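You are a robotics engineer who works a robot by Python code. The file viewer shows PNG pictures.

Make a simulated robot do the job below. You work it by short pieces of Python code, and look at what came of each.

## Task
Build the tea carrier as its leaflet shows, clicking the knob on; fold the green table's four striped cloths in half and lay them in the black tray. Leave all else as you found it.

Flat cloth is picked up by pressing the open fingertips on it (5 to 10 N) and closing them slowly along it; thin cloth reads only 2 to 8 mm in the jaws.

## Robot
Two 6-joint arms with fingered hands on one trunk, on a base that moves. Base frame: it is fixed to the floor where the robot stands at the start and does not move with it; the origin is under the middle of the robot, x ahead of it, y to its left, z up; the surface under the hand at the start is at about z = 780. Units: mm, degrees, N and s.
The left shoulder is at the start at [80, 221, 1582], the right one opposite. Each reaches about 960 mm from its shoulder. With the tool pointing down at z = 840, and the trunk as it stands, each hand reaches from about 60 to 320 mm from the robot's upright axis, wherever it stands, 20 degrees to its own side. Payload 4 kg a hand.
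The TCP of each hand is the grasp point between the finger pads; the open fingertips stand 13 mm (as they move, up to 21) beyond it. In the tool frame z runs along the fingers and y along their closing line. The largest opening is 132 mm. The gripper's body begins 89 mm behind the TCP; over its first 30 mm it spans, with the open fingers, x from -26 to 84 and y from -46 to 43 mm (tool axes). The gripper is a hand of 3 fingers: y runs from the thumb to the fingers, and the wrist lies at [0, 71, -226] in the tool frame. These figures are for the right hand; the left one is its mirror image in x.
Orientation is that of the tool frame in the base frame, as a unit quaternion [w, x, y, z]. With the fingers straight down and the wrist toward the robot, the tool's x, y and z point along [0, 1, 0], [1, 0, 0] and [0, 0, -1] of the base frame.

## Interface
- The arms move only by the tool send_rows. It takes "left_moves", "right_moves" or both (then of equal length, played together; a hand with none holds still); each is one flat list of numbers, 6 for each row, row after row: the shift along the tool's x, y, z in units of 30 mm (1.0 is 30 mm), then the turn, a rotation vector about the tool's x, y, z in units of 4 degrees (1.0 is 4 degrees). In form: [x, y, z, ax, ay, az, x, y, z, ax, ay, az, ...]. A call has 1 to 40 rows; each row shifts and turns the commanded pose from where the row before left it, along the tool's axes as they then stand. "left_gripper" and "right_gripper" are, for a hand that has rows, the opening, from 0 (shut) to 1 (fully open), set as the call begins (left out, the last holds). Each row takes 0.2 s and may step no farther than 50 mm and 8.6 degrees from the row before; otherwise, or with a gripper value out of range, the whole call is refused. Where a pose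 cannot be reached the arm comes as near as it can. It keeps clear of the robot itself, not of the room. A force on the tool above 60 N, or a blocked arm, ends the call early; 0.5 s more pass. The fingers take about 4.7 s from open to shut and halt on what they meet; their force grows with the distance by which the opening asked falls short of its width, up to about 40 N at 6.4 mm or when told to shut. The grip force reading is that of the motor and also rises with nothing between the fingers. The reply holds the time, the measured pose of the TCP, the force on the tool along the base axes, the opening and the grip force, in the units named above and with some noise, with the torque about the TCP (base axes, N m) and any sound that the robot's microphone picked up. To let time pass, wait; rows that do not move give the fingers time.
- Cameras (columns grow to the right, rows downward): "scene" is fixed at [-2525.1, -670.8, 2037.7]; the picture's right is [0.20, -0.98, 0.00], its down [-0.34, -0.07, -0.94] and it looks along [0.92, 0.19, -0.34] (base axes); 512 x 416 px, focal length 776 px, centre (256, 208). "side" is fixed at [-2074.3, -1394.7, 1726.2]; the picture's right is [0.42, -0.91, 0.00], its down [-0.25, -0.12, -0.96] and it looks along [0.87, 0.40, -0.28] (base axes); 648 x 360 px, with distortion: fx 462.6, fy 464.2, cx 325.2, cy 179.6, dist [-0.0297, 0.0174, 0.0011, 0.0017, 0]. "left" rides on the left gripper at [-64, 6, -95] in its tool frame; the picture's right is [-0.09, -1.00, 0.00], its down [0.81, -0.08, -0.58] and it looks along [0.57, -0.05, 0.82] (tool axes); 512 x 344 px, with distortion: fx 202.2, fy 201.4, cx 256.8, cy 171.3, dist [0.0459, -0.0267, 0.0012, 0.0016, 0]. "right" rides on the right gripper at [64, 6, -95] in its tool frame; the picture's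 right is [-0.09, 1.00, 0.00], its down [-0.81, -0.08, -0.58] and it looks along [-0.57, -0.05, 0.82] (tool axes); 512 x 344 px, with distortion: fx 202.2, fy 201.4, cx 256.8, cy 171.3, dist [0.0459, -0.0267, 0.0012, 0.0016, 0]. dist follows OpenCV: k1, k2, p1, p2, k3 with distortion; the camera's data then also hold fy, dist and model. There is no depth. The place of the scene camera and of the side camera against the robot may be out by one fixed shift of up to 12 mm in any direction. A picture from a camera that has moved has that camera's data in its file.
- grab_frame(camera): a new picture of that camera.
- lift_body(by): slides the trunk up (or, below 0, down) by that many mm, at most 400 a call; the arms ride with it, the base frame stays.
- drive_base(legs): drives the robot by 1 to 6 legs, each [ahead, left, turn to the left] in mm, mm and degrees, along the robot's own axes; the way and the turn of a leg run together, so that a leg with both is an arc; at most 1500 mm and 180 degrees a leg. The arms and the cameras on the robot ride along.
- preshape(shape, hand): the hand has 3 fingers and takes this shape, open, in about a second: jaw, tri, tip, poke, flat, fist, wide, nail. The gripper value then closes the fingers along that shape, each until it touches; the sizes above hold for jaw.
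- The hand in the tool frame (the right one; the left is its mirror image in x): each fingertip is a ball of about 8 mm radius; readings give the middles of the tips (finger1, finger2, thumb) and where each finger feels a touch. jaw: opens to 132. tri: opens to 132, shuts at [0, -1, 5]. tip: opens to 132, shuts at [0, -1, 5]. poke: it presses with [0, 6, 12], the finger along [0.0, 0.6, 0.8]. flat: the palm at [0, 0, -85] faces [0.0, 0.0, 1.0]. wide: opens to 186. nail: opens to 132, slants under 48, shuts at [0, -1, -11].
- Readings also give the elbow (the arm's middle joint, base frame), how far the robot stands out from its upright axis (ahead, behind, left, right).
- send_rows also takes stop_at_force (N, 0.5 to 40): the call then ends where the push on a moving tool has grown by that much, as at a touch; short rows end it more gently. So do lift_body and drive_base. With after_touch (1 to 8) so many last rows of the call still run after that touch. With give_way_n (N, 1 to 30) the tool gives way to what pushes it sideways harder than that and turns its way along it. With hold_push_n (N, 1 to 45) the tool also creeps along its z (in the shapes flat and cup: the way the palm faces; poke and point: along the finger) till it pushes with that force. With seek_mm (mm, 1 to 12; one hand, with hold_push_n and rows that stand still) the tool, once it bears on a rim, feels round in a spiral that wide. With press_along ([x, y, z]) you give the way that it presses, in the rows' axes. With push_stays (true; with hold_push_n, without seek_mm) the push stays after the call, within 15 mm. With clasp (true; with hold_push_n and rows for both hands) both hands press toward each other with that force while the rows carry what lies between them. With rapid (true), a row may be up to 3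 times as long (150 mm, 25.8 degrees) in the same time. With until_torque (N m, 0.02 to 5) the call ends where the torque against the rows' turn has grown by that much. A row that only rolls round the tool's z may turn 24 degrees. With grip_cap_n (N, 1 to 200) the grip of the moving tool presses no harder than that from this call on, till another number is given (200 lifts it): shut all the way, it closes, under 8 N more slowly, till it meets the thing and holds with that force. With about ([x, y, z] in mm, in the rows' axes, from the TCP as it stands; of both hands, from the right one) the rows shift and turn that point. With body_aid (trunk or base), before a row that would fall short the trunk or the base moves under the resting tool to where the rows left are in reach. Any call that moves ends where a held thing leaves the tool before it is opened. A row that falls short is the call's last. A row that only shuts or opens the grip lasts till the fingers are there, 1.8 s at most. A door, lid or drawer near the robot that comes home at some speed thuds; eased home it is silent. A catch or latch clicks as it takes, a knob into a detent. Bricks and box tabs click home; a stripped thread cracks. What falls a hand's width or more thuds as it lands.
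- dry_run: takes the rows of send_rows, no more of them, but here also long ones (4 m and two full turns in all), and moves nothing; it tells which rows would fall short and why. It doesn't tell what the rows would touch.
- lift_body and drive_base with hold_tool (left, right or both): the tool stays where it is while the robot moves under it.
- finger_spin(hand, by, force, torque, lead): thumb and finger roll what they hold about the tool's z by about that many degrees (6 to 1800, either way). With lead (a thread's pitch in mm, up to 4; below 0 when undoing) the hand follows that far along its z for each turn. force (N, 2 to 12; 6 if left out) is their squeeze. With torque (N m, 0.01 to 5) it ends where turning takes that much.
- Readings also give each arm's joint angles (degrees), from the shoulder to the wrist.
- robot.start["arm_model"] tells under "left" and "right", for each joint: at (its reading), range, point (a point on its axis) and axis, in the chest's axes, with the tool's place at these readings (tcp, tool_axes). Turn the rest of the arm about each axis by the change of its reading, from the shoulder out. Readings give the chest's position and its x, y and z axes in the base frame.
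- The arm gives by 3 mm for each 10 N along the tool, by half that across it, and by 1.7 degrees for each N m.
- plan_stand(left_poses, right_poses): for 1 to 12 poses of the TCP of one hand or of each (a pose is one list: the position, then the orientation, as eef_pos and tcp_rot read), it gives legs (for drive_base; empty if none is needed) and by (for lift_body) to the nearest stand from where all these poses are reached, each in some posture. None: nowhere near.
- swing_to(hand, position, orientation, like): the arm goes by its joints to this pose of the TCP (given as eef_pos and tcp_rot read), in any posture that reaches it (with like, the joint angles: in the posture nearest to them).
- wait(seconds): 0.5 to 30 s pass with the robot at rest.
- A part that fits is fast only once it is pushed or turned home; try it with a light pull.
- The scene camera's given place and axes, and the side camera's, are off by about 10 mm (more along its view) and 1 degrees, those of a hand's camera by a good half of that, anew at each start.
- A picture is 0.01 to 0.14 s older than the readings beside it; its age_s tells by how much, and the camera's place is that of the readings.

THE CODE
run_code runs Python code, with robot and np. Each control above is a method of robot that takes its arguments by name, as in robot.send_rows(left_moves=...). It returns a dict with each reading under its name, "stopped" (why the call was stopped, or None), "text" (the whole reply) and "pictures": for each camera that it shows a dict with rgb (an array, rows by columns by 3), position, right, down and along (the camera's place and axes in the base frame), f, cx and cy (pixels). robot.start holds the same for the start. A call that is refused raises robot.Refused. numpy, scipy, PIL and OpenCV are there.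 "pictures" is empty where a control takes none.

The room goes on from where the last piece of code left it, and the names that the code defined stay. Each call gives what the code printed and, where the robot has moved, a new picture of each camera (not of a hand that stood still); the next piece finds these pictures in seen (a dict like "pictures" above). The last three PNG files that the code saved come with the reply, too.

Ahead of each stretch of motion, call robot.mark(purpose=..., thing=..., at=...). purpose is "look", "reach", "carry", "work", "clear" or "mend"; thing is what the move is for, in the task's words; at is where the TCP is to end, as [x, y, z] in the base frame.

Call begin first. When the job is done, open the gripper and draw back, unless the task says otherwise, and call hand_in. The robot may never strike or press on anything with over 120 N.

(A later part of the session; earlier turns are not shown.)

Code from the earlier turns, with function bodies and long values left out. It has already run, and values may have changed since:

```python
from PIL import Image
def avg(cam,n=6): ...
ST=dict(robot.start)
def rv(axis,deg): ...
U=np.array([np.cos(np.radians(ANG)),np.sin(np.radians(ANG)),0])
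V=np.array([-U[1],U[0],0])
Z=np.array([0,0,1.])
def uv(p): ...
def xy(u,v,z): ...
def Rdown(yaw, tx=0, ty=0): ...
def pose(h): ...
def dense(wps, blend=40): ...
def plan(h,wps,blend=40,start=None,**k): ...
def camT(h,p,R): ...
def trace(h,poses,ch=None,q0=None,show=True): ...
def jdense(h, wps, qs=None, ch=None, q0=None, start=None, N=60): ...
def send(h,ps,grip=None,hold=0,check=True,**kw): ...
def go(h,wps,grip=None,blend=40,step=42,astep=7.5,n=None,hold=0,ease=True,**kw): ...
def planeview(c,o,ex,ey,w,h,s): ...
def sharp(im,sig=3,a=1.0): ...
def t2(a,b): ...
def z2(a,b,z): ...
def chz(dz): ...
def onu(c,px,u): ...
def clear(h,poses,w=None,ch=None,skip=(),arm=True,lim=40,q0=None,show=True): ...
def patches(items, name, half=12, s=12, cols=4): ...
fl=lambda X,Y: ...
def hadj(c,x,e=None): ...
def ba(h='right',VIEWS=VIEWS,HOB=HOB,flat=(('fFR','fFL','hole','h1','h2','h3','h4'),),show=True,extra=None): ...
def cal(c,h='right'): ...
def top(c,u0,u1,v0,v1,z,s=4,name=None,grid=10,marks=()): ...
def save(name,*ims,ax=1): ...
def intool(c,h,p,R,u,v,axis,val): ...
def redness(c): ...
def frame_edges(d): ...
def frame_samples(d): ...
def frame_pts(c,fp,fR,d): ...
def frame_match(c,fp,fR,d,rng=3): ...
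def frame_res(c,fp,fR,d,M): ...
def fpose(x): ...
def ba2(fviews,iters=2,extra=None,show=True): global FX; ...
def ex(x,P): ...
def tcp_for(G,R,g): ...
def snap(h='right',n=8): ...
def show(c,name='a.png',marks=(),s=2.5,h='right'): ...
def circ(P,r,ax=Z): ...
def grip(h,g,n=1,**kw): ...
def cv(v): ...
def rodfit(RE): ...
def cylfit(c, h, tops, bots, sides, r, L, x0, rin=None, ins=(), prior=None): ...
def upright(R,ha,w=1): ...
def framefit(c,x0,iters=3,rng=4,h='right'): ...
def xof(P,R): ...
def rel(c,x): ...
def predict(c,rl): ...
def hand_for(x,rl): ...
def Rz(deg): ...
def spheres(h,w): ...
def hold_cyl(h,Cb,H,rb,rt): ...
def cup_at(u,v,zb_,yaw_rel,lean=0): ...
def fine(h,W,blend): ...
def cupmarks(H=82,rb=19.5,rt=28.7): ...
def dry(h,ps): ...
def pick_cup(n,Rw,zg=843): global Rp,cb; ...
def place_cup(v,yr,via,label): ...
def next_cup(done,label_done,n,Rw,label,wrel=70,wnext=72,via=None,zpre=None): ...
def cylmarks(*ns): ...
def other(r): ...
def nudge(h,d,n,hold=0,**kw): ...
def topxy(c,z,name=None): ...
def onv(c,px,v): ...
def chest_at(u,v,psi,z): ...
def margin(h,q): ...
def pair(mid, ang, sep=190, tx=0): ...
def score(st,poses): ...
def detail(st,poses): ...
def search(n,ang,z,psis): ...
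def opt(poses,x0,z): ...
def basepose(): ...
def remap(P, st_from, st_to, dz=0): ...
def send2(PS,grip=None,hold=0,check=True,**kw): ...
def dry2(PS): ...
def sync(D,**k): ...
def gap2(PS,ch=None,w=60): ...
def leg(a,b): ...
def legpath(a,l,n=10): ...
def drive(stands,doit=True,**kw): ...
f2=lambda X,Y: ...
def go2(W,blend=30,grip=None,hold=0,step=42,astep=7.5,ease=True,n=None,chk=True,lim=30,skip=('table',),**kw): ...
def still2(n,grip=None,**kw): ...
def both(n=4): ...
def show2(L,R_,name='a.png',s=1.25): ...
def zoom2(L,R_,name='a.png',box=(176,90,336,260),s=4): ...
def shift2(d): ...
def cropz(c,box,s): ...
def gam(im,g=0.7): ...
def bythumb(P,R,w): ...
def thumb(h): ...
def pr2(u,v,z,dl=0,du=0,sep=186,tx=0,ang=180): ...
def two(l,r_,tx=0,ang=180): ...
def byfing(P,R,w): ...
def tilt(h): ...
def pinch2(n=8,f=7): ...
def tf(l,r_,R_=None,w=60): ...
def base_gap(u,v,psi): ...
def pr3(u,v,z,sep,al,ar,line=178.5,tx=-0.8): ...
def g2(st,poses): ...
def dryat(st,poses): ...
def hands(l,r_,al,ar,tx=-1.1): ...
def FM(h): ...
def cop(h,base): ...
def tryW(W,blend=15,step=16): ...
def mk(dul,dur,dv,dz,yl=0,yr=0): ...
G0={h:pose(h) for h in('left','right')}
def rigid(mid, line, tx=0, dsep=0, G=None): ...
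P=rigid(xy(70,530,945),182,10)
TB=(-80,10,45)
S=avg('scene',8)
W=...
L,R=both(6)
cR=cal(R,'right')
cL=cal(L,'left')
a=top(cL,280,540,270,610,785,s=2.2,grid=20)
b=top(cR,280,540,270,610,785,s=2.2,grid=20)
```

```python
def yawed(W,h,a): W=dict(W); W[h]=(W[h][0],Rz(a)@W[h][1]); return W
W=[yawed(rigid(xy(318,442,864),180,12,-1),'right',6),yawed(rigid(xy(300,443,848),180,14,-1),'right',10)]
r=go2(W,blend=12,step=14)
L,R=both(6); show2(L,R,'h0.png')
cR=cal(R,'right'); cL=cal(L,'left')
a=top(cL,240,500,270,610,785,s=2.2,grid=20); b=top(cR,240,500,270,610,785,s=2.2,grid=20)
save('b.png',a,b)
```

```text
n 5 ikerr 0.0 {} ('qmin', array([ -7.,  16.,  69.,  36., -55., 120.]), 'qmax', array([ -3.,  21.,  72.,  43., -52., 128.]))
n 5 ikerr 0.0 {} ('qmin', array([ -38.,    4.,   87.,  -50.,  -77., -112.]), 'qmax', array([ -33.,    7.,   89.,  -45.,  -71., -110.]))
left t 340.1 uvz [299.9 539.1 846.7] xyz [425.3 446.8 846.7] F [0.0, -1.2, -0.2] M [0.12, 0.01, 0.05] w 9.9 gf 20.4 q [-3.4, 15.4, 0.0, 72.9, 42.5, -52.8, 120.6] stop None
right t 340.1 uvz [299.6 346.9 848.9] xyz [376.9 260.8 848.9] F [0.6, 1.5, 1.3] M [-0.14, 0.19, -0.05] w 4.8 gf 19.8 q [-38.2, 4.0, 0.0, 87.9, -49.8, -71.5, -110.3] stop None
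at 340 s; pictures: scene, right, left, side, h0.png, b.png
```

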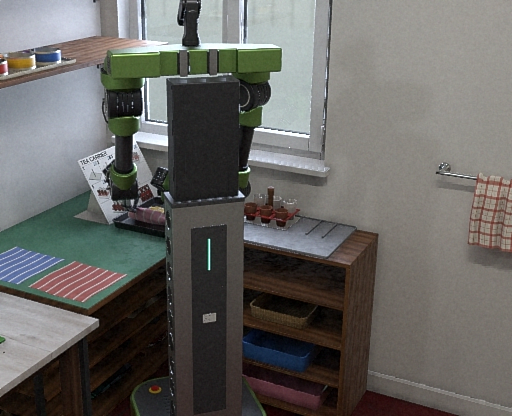

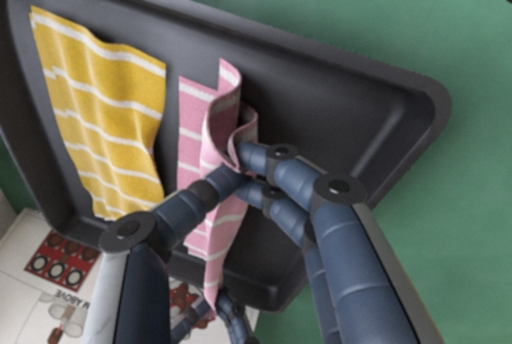

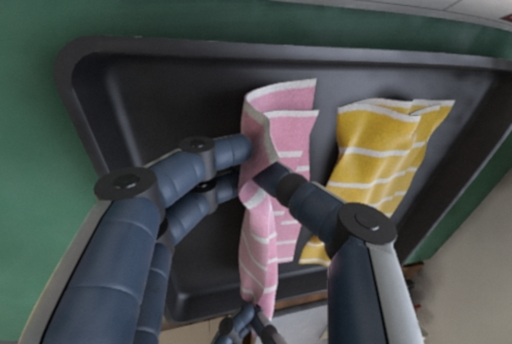

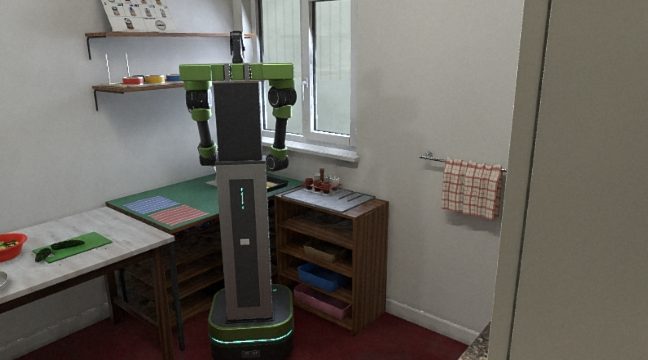

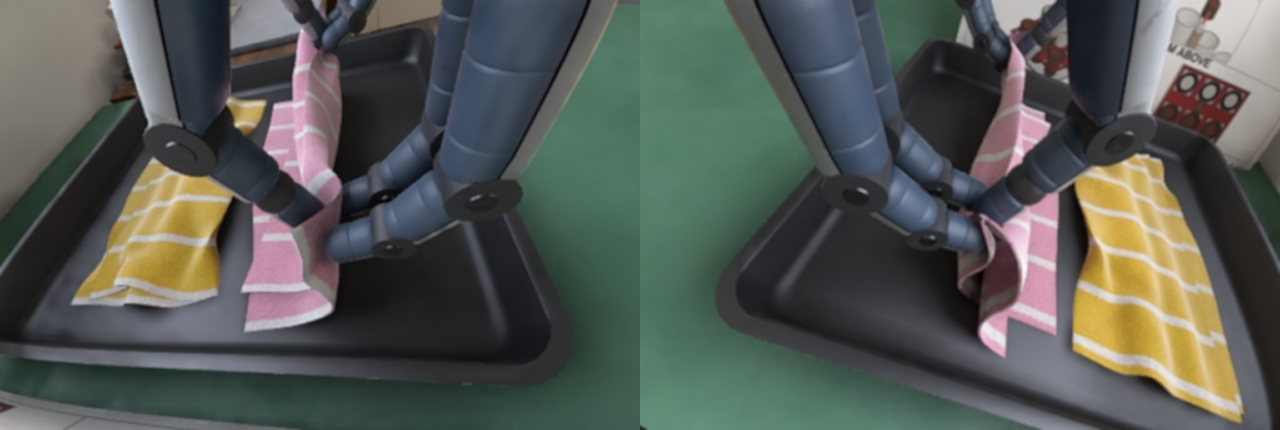

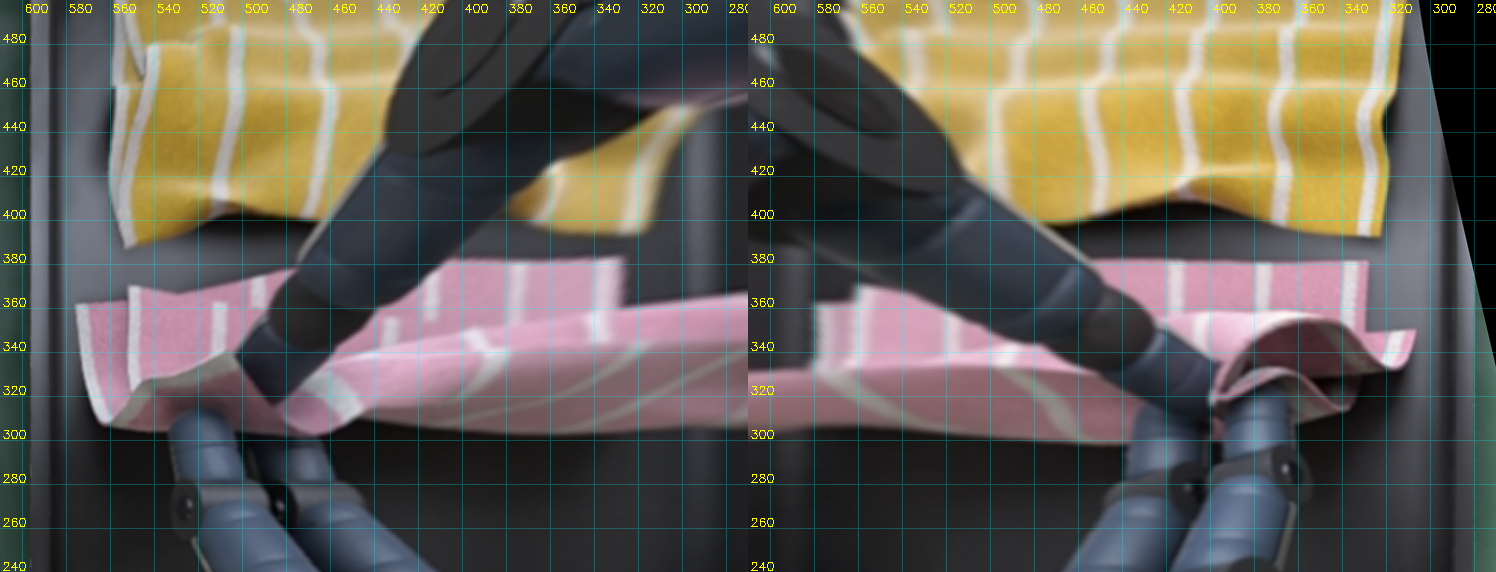

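```python
W=[yawed(rigid(xy(286,441,831),180,14,-1),'right',4),yawed(rigid(xy(276,440,817),180,14,-1),'right',-4)]
D={h:dense([pose(h)]+[w[h] for w in W],10) for h in('left','right')}; PS=sync(D,step=14)
for h in PS: clear(h,PS[h][-1:],w=40,skip=('table',))
r=go2(W,blend=10,step=14)
L,R=both(3); show2(L,R,'h1.png')
robot.mark(purpose='clear',thing='pink striped cloth in the black tray',at=[float(x) for x in pose('right')[0]+60*Z])
r=still2(4,grip=36/132)
L,R=both(6); show2(L,R,'h0.png')
cR=cal(R,'right'); cL=cal(L,'left')
a=top(cL,210,420,270,610,785,s=2.2,grid=20); b=top(cR,210,420,270,610,785,s=2.2,grid=20)
save('b.png',a,b)
```

```text
n 1 ikerr 0.0 {'leaf2': (34, 'cam', 0), 'rimN': (7, 'f', 0), 'rimL': (32, 'f', 0)} ('qmin', array([ -2.,  13.,  70.,  47., -51., 115.]), 'qmax', array([ -2.,  13.,  70.,  47., -51., 115.]))
n 1 ikerr 0.0 {'rimN': (7, 'f', 0), 'rimR': (30, 'f', 0)} ('qmin', array([-42.,   9.,  77., -53., -82., -94.]), 'qmax', array([-42.,   9.,  77., -53., -82., -94.]))
n 5 ikerr 0.0 {'rimN': (17, 'f', 4)} ('qmin', array([ -3.,  13.,  70.,  43., -52., 115.]), 'qmax', array([ -2.,  16.,  72.,  47., -51., 120.]))
n 5 ikerr 0.0 {'rimN': (19, 'f', 4)} ('qmin', array([ -42.,    5.,   77.,  -53.,  -82., -108.]), 'qmax', array([-38.,   9.,  86., -50., -72., -94.]))
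left t 341.8 uvz [275.8 536.  816.5] xyz [401.2 449.9 816.5] F [-0.1, -2.6, -0.4] M [0.14, 0.03, 0.04] w 9.9 gf 19.9 q [-1.4, 12.7, 0.0, 71.2, 47.1, -50.7, 114.2] stop None
right t 341.8 uvz [276.3 344.2 818.1] xyz [353.7 264.1 818.1] F [0.5, 3.2, 1.3] M [-0.14, 0.11, -0.04] w 4.8 gf 20.2 q [-42.4, 8.4, 0.0, 77.2, -53.6, -81.8, -93.7] stop None
left t 343.3 uvz [275.7 536.3 815.9] xyz [401.2 450.2 815.9] F [0.4, -0.8, -0.2] M [0.16, 0.03, 0.07] w 36.7 gf 0.0 q [-1.3, 12.7, 0.0, 71.1, 47.2, -50.7, 114.1] stop None
right t 343.3 uvz [276.  344.1 817.6] xyz [353.4 264.  817.6] F [0.2, 1.4, 1.4] M [-0.19, 0.16, -0.09] w 36.7 gf 0.0 q [-42.4, 8.5, 0.0, 77.0, -53.5, -81.8, -93.6] stop None
['stops so far: 1']
at 343 s; pictures: scene, right, left, side, h1.png, h0.png, b.png
```

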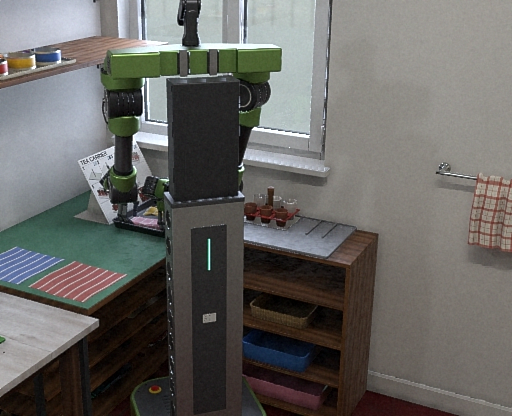

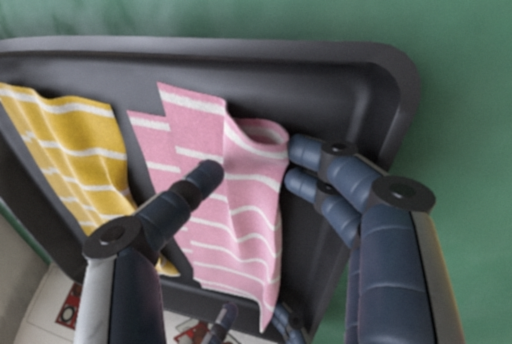

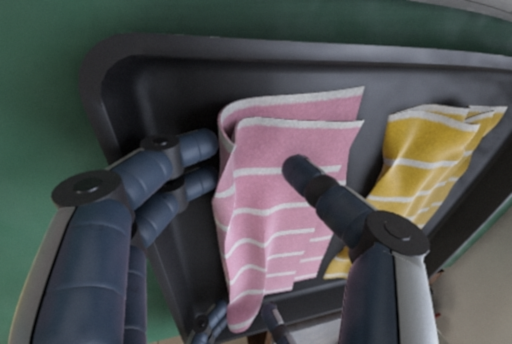

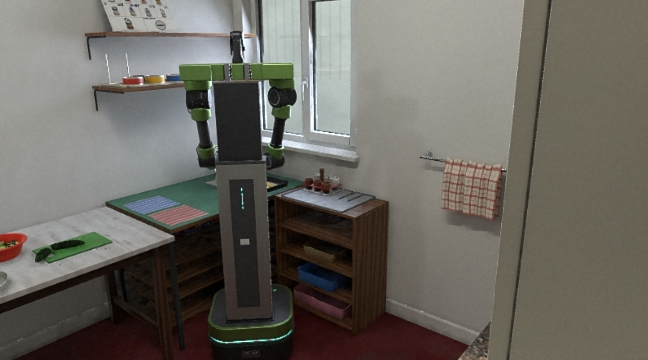

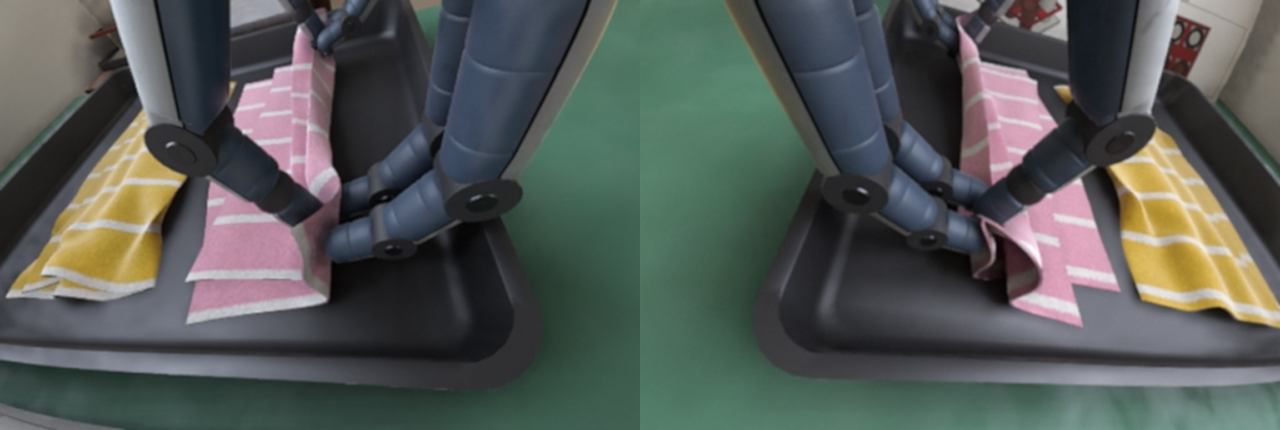

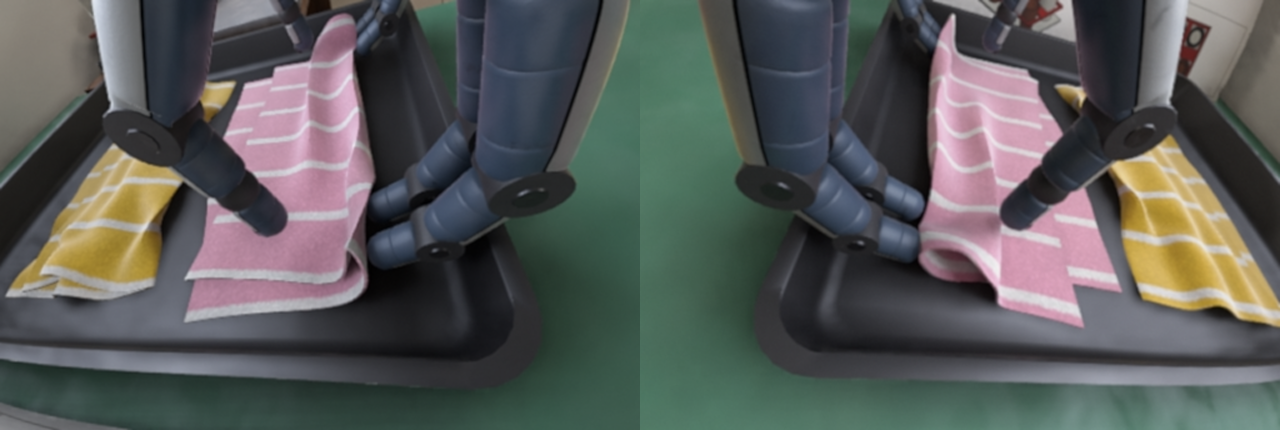

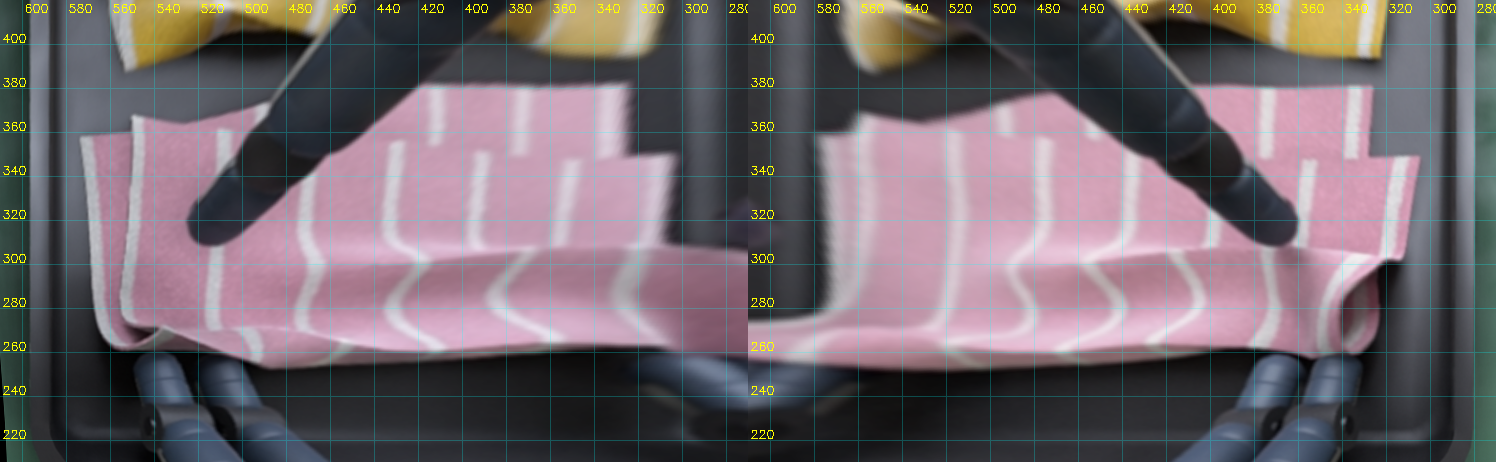

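```python
import inspect
print(basepose())
for h in ['left','right']:
    P,R=pose(h); print(h, uv(P), tilt(h))
```

```text
[-76.6  11.3  44.7]
left [275.7 536.3 815.9] (13.67, -0.84)
right [276.  344.1 817.6] (13.21, 2.61)
at 343 s; pictures: none, as the robot has not moved
```

```python
G0={h:pose(h) for h in('left','right')}
m0=(G0['left'][0]+G0['right'][0])/2; print(uv(m0))
d=G0['left'][0]-G0['right'][0]; a0=np.degrees(np.arctan2(d@V,d@U))+90; print(a0)
W=[rigid(m0+22*Z+0*U,a0,-4),rigid(m0+70*Z-8*U,a0,-12)]
for w in W: print({h:uv(w[h][0]) for h in w})
print(tryW(W))
robot.mark(purpose='clear',thing='pink striped cloth',at=[float(x) for x in W[-1]['right'][0]])
r=go2(W,blend=10,step=14,lim=30,chk=False)
print(r['stopped'],tilt('left'),tilt('right'))
L,R_=both(4); show2(L,R_,'a.png')
tl=top(cal(L,'left'),200,560,270,620,786,s=1.8,grid=20); tr=top(cal(R_,'right'),200,560,270,620,786,s=1.8,grid=20); save('b.png',tl,tr)
```

```text
[275.9 440.2 816.8]
180.1023193664362
{'left': array([275.7, 536.3, 837.9]), 'right': array([276. , 344.1, 839.6])}
{'left': array([267.7, 536.3, 885.9]), 'right': array([268. , 344.1, 887.6])}
(65, 'ok')
left t 345.2 uvz [267.8 536.2 886. ] xyz [393.5 452.1 886. ] F [0.3, -0.2, 0.0] M [0.05, 0.04, -0.01] w 36.7 gf 0.0 q [-4.3, 15.8, 0.0, 82.1, 29.1, -67.2, 133.1] stop None
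right t 345.2 uvz [268.7 344.2 887.3] xyz [346.3 266.  887.3] F [-0.6, 0.6, -0.4] M [-0.11, -0.1, -0.03] w 36.7 gf 0.1 q [-37.4, 8.2, 0.0, 92.5, -40.1, -89.9, -108.5] stop None
None (1.83, -0.35) (1.24, 1.38)
at 345 s; pictures: scene, right, left, side, a.png, b.png
```

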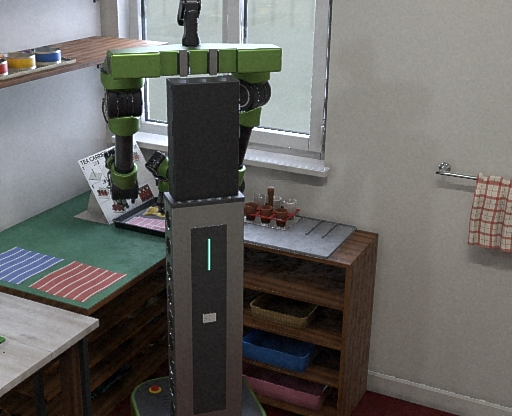

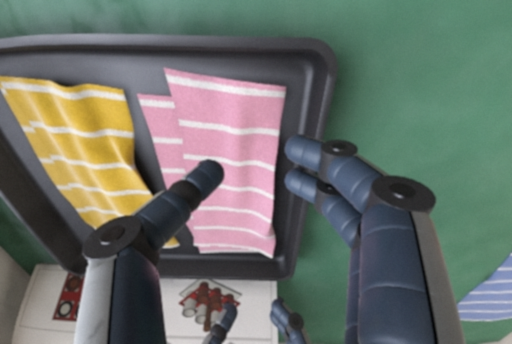

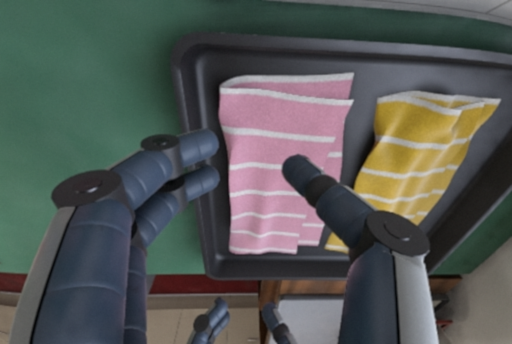

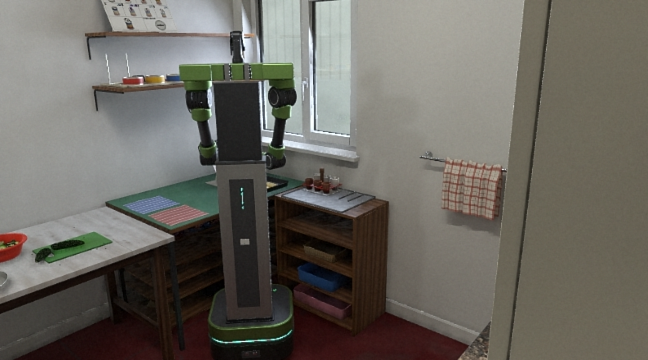

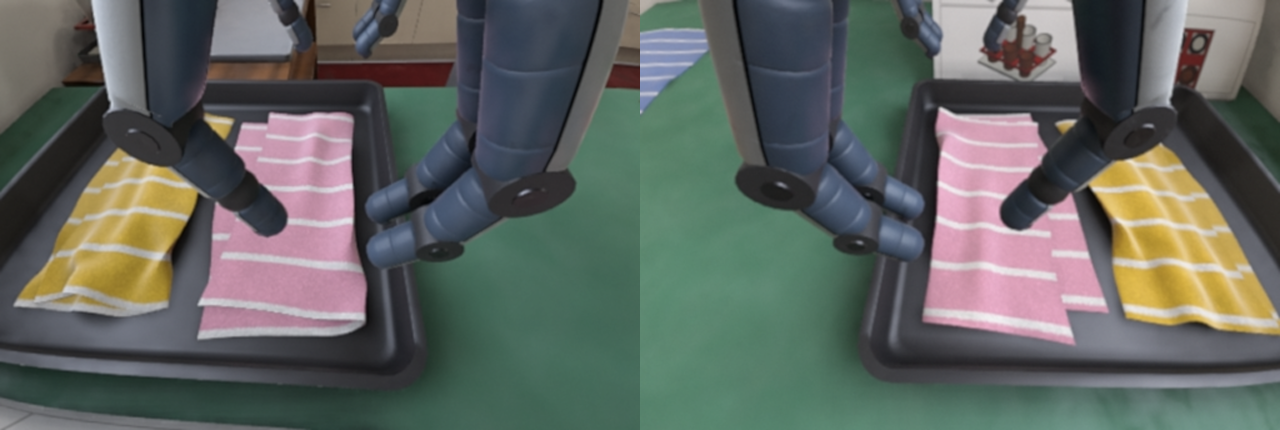

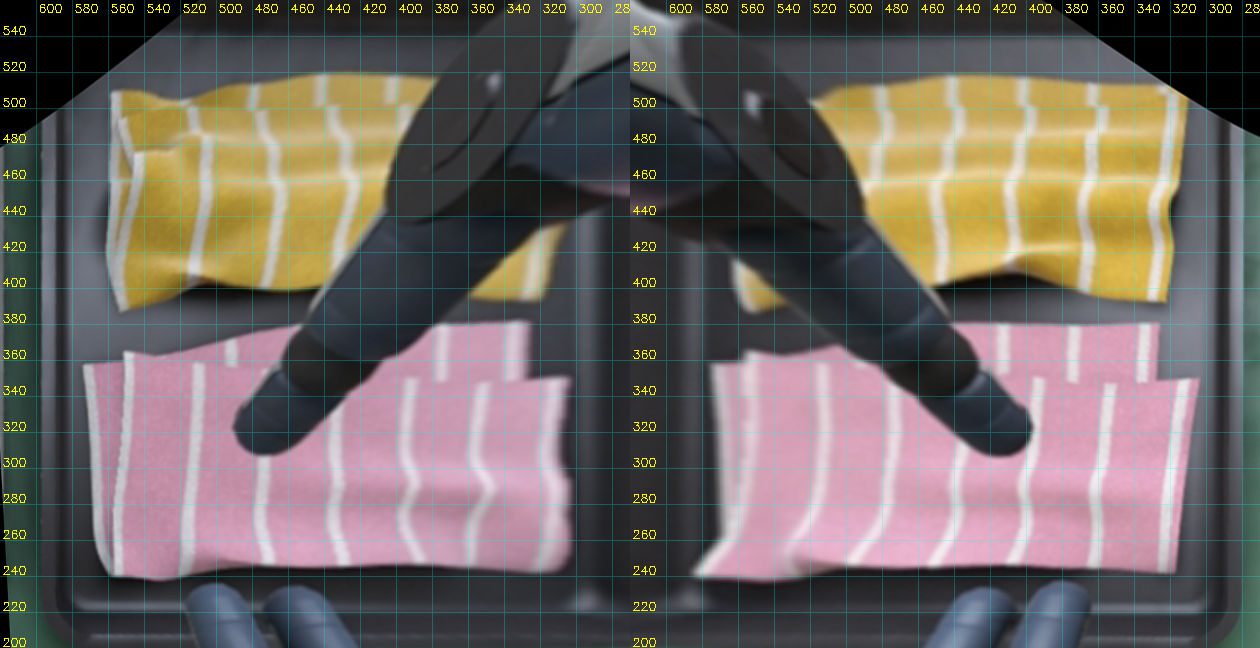

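```python
tr=top(cal(R_,'right'),280,420,285,470,784.5,s=4.5,grid=10); tl=top(cal(L,'left'),280,420,400,585,784.5,s=4.5,grid=10); save('b.png',tl,tr)
B=basepose(); st=(*B,1452)
for al,txl,ar,txr in [(180,22,170,-14),(180,20,180,-14),(175,20,175,-12),(180,20,165,-12),(170,20,170,-12)]:
    Lp=byfing(xy(375,437,791),Rdown(al,txl),37)
    R0=bythumb(xy(338,312,791),Rdown(ar,txr),37); R1=bythumb(xy(368,325,791),Rdown(ar,txr),37)
    P=[{'left':Lp,'right':R0},{'left':Lp,'right':R1}]
    print(al,txl,ar,txr,uv(Lp[0]),uv(R0[0]),'g2',g2(st,P),dryat(st,P))
    clear('right',[R0,R1],lim=15,skip=('table',)); clear('left',[Lp],lim=15,skip=('table',))
```

```text
180 22 170 -14 [397.2 437.  805.4] [313.2 316.4 801.4] g2 18 ok
n 2 ikerr 0.0 {'rimR': (10, 't', 0)} ('qmin', array([ -23.,   10.,   72.,  -26.,  -83., -102.]), 'qmax', array([ -20.,   14.,   78.,  -25.,  -80., -100.]))
n 1 ikerr 0.0 {} ('qmin', array([-18.,  19.,  57.,  56., -28., 114.]), 'qmax', array([-18.,  19.,  57.,  56., -28., 114.]))
180 20 180 -14 [397.7 437.  804.6] [312.8 312.  801.4] g2 15 ok
n 2 ikerr 0.0 {'rimR': (1, 'ftip', 0)} ('qmin', array([ -23.,    9.,   74.,  -24.,  -78., -112.]), 'qmax', array([ -20.,   13.,   79.,  -24.,  -76., -110.]))
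n 1 ikerr 0.0 {} ('qmin', array([-19.,  19.,  57.,  52., -29., 118.]), 'qmax', array([-19.,  19.,  57.,  52., -29., 118.]))
175 20 175 -12 [397.6 435.  804.6] [312.5 314.2 800.5] g2 16 ok
n 2 ikerr 0.0 {'rimR': (6, 'ftip', 0)} ('qmin', array([ -24.,    9.,   73.,  -27.,  -80., -105.]), 'qmax', array([ -21.,   13.,   79.,  -27.,  -78., -103.]))
n 1 ikerr 0.0 {} ('qmin', array([-17.,  21.,  55.,  57., -34., 111.]), 'qmax', array([-17.,  21.,  55.,  57., -34., 111.]))
180 20 165 -12 [397.7 437.  804.6] [313.3 318.6 800.5] g2 16 ok
n 2 ikerr 0.0 {'rimR': (9, 't', 0)} ('qmin', array([-24.,  10.,  72., -28., -85., -96.]), 'qmax', array([-21.,  14.,  77., -28., -82., -94.]))
n 1 ikerr 0.0 {} ('qmin', array([-19.,  19.,  57.,  52., -29., 118.]), 'qmax', array([-19.,  19.,  57.,  52., -29., 118.]))
170 20 170 -12 [397.4 433.1 804.6] [312.8 316.4 800.5] g2 19 ok
n 2 ikerr 0.0 {'rimR': (10, 't', 0)} ('qmin', array([ -24.,   10.,   73.,  -28.,  -83., -101.]), 'qmax', array([-21.,  14.,  78., -27., -80., -99.]))
n 1 ikerr 0.0 {} ('qmin', array([-16.,  22.,  53.,  60., -38., 104.]), 'qmax', array([-16.,  22.,  53.,  60., -38., 104.]))
at 345 s; pictures: scene, side, b.png
```

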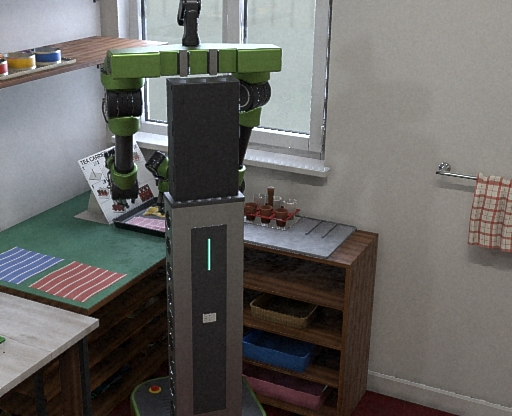

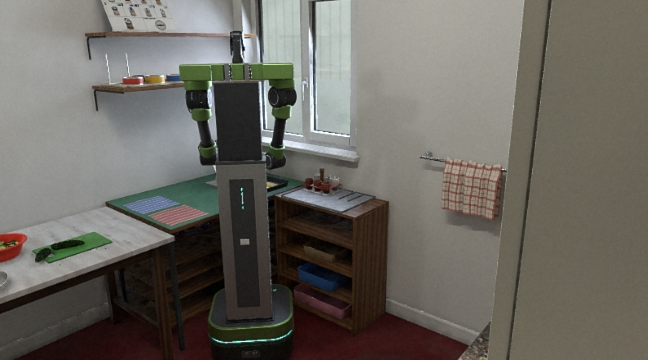

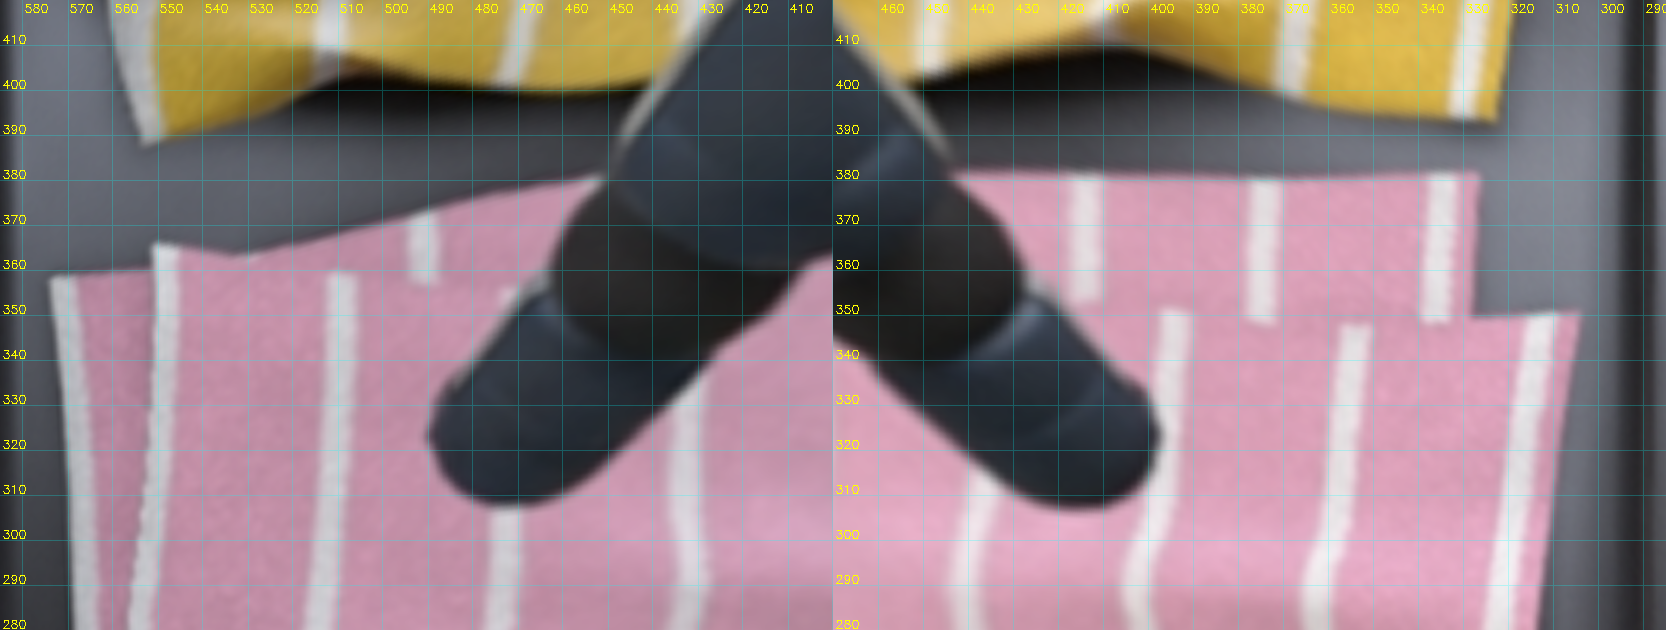

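```python
RL=Rdown(180,21); RR=Rdown(170,-14)
def LP(z,u=375,v=437): return byfing(xy(u,v,z),RL,37)
def RP(z,u=339,v=313): return bythumb(xy(u,v,z),RR,37)
W=[{'left':LP(835,365,452),'right':RP(835,335,316)},{'left':LP(798),'right':RP(798)}]
print(tryW(W,blend=20))
robot.mark(purpose='mend',thing='pink striped cloth: even up the top layer',at=[float(x) for x in W[-1]['right'][0]])
r=go2(W,blend=20,step=22,lim=20,hold=2)
FB={h:FM(h) for h in('left','right')}
for h in('left','right'): print(h,{k:uv(np.array(v)) for k,v in ST[h+'_tips'].items()} if (h+'_tips') in ST and isinstance(ST[h+'_tips'],dict) else '')
L,R_=both(4); show2(L,R_,'a.png')
tr=top(cal(R_,'right'),280,420,285,470,784.5,s=4.5,grid=10); tl=top(cal(L,'left'),280,420,340,525,784.5,s=4.5,grid=10); save('b.png',tl,tr)
```

```text
(27, 'ok')
n 11 ikerr 0.0 {} ('qmin', array([-18.,  15.,  59.,  30., -65., 118.]), 'qmax', array([ -5.,  19.,  81.,  52., -30., 133.]))
n 11 ikerr 0.0 {'rimR': (12, 'ftip', 10)} ('qmin', array([ -36.,    8.,   79.,  -39.,  -90., -108.]), 'qmax', array([ -23.,   10.,   92.,  -25.,  -84., -101.]))
left t 348.3 uvz [396.7 436.  811.4] xyz [493.2 322.8 811.4] F [-0.3, -0.6, 0.0] M [0.13, -0.05, 0.07] w 36.7 gf 0.0 q [-18.4, 17.7, 0.0, 60.5, 50.7, -30.3, 119.4] stop None
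right t 348.3 uvz [313.9 316.5 808.5] xyz [383.1 227.8 808.5] F [0.8, 0.4, 1.1] M [-0.08, 0.14, 0.01] w 36.7 gf 0.1 q [-23.3, 9.7, 0.0, 79.5, -25.9, -84.4, -100.2] stop None
left 
right
at 348 s; pictures: scene, right, left, side, a.png, b.png
```

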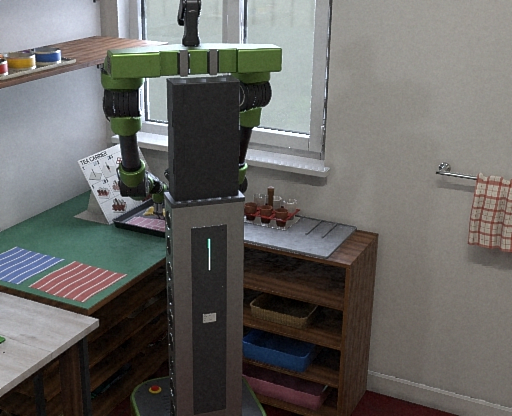

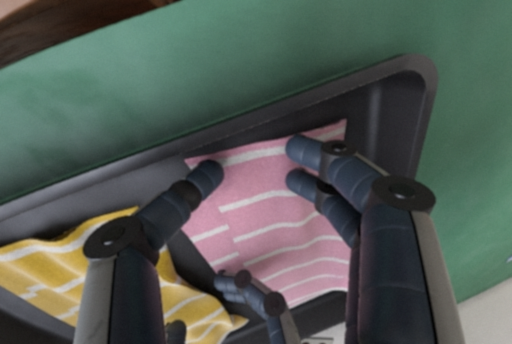

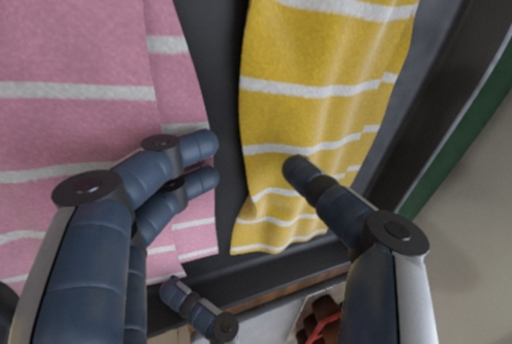

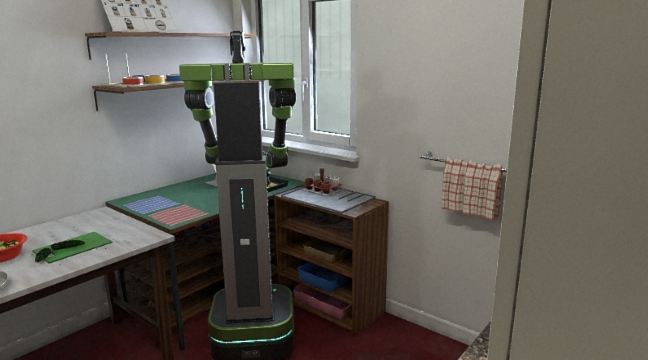

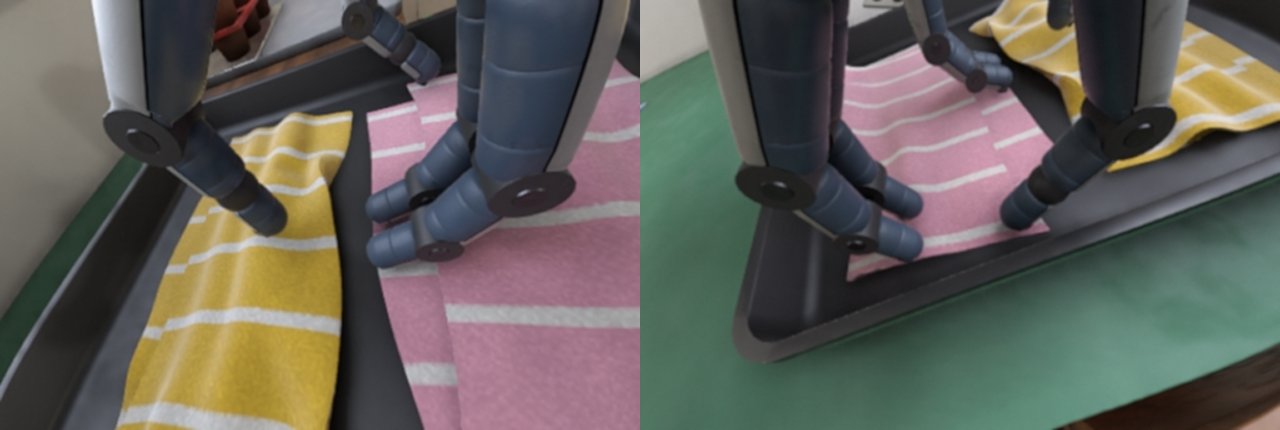

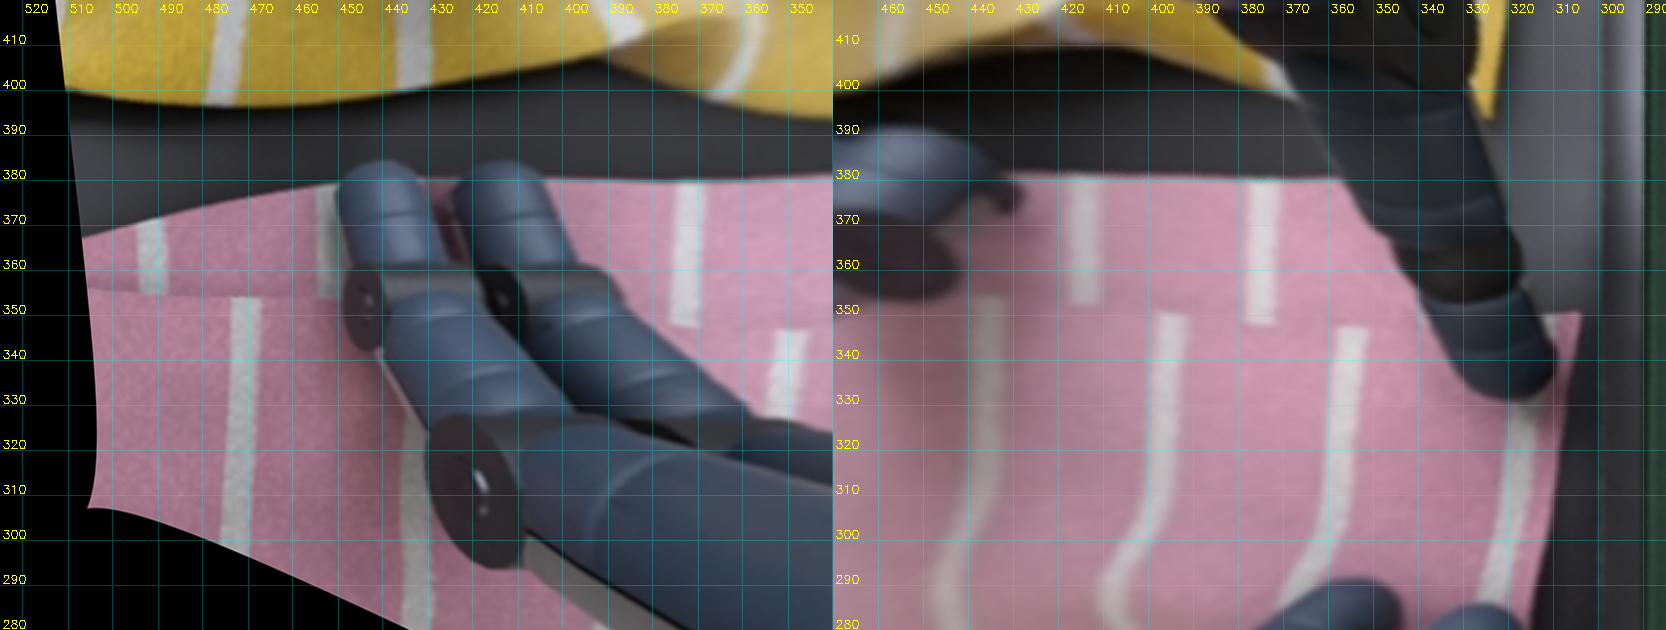

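```python
W=[{'left':LP(791,374.5,437),'right':RP(791,339,313.5)}]
r=go2(W,n=3,hold=2,chk=False)
for h in('left','right'): print(h,cop(h,FB[h]))
print(other(r))
```

```text
left t 349.9 uvz [397.5 436.9 806.8] xyz [494.2 323.5 806.8] F [-0.3, -1.1, 4.2] M [0.16, 0.02, 0.09] w 37.1 gf 0.1 q [-18.2, 18.2, 0.0, 58.5, 53.6, -29.0, 116.8] stop None
right t 349.9 uvz [314.8 318.1 804.9] xyz [384.4 229.2 804.9] F [0.5, -1.2, 8.8] M [-0.19, -0.07, -0.01] w 35.0 gf 0.1 q [-23.2, 9.8, 0.0, 78.7, -25.8, -83.0, -99.9] stop None
left (4.2, 18, -6)
right (7.7, -30, -2)
['stops so far: 1']
at 350 s; pictures: scene, right, left, side
```

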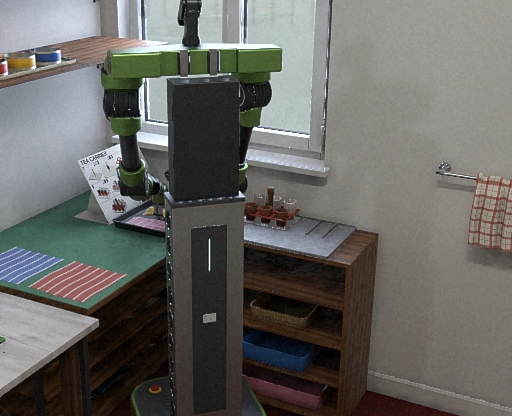

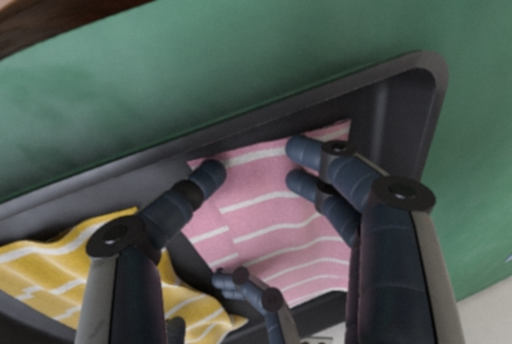

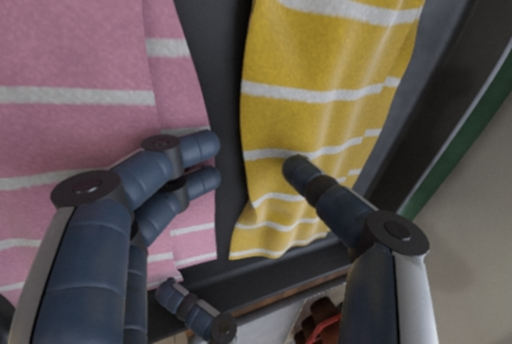

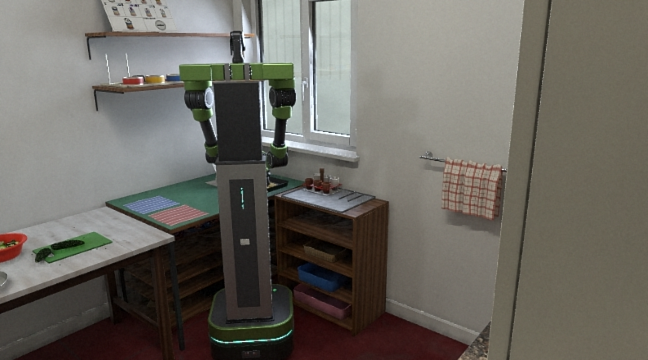

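```python
P,R=pose('right'); d=27*U+10*V+1.0*Z
PS={'right':[(P+d*t,R) for t in (0.15,0.4,0.65,0.88,1.0)]}
r=send2(PS,hold=1)
print(cop('right',FB['right']),cop('left',FB['left']))
L,R_=both(4); show2(L,R_,'a.png')
tr=top(cal(R_,'right'),230,420,285,585,786,s=2.8,grid=10); tl=top(cal(L,'left'),230,420,285,585,786,s=2.8,grid=10); save('b.png',tl,tr)
```

```text
right t 351.4 uvz [340.7 328.6 805.5] xyz [412.1 232.8 805.5] F [-0.9, -0.1, 6.8] M [-0.11, -0.03, 0.0] w 36.0 gf 0.1 q [-20.6, 13.1, 0.0, 74.4, -25.5, -81.0, -101.9] stop None
(5.7, -32, -10) (6.1, 34, -4)
at 351 s; pictures: scene, right, side, a.png, b.png
```

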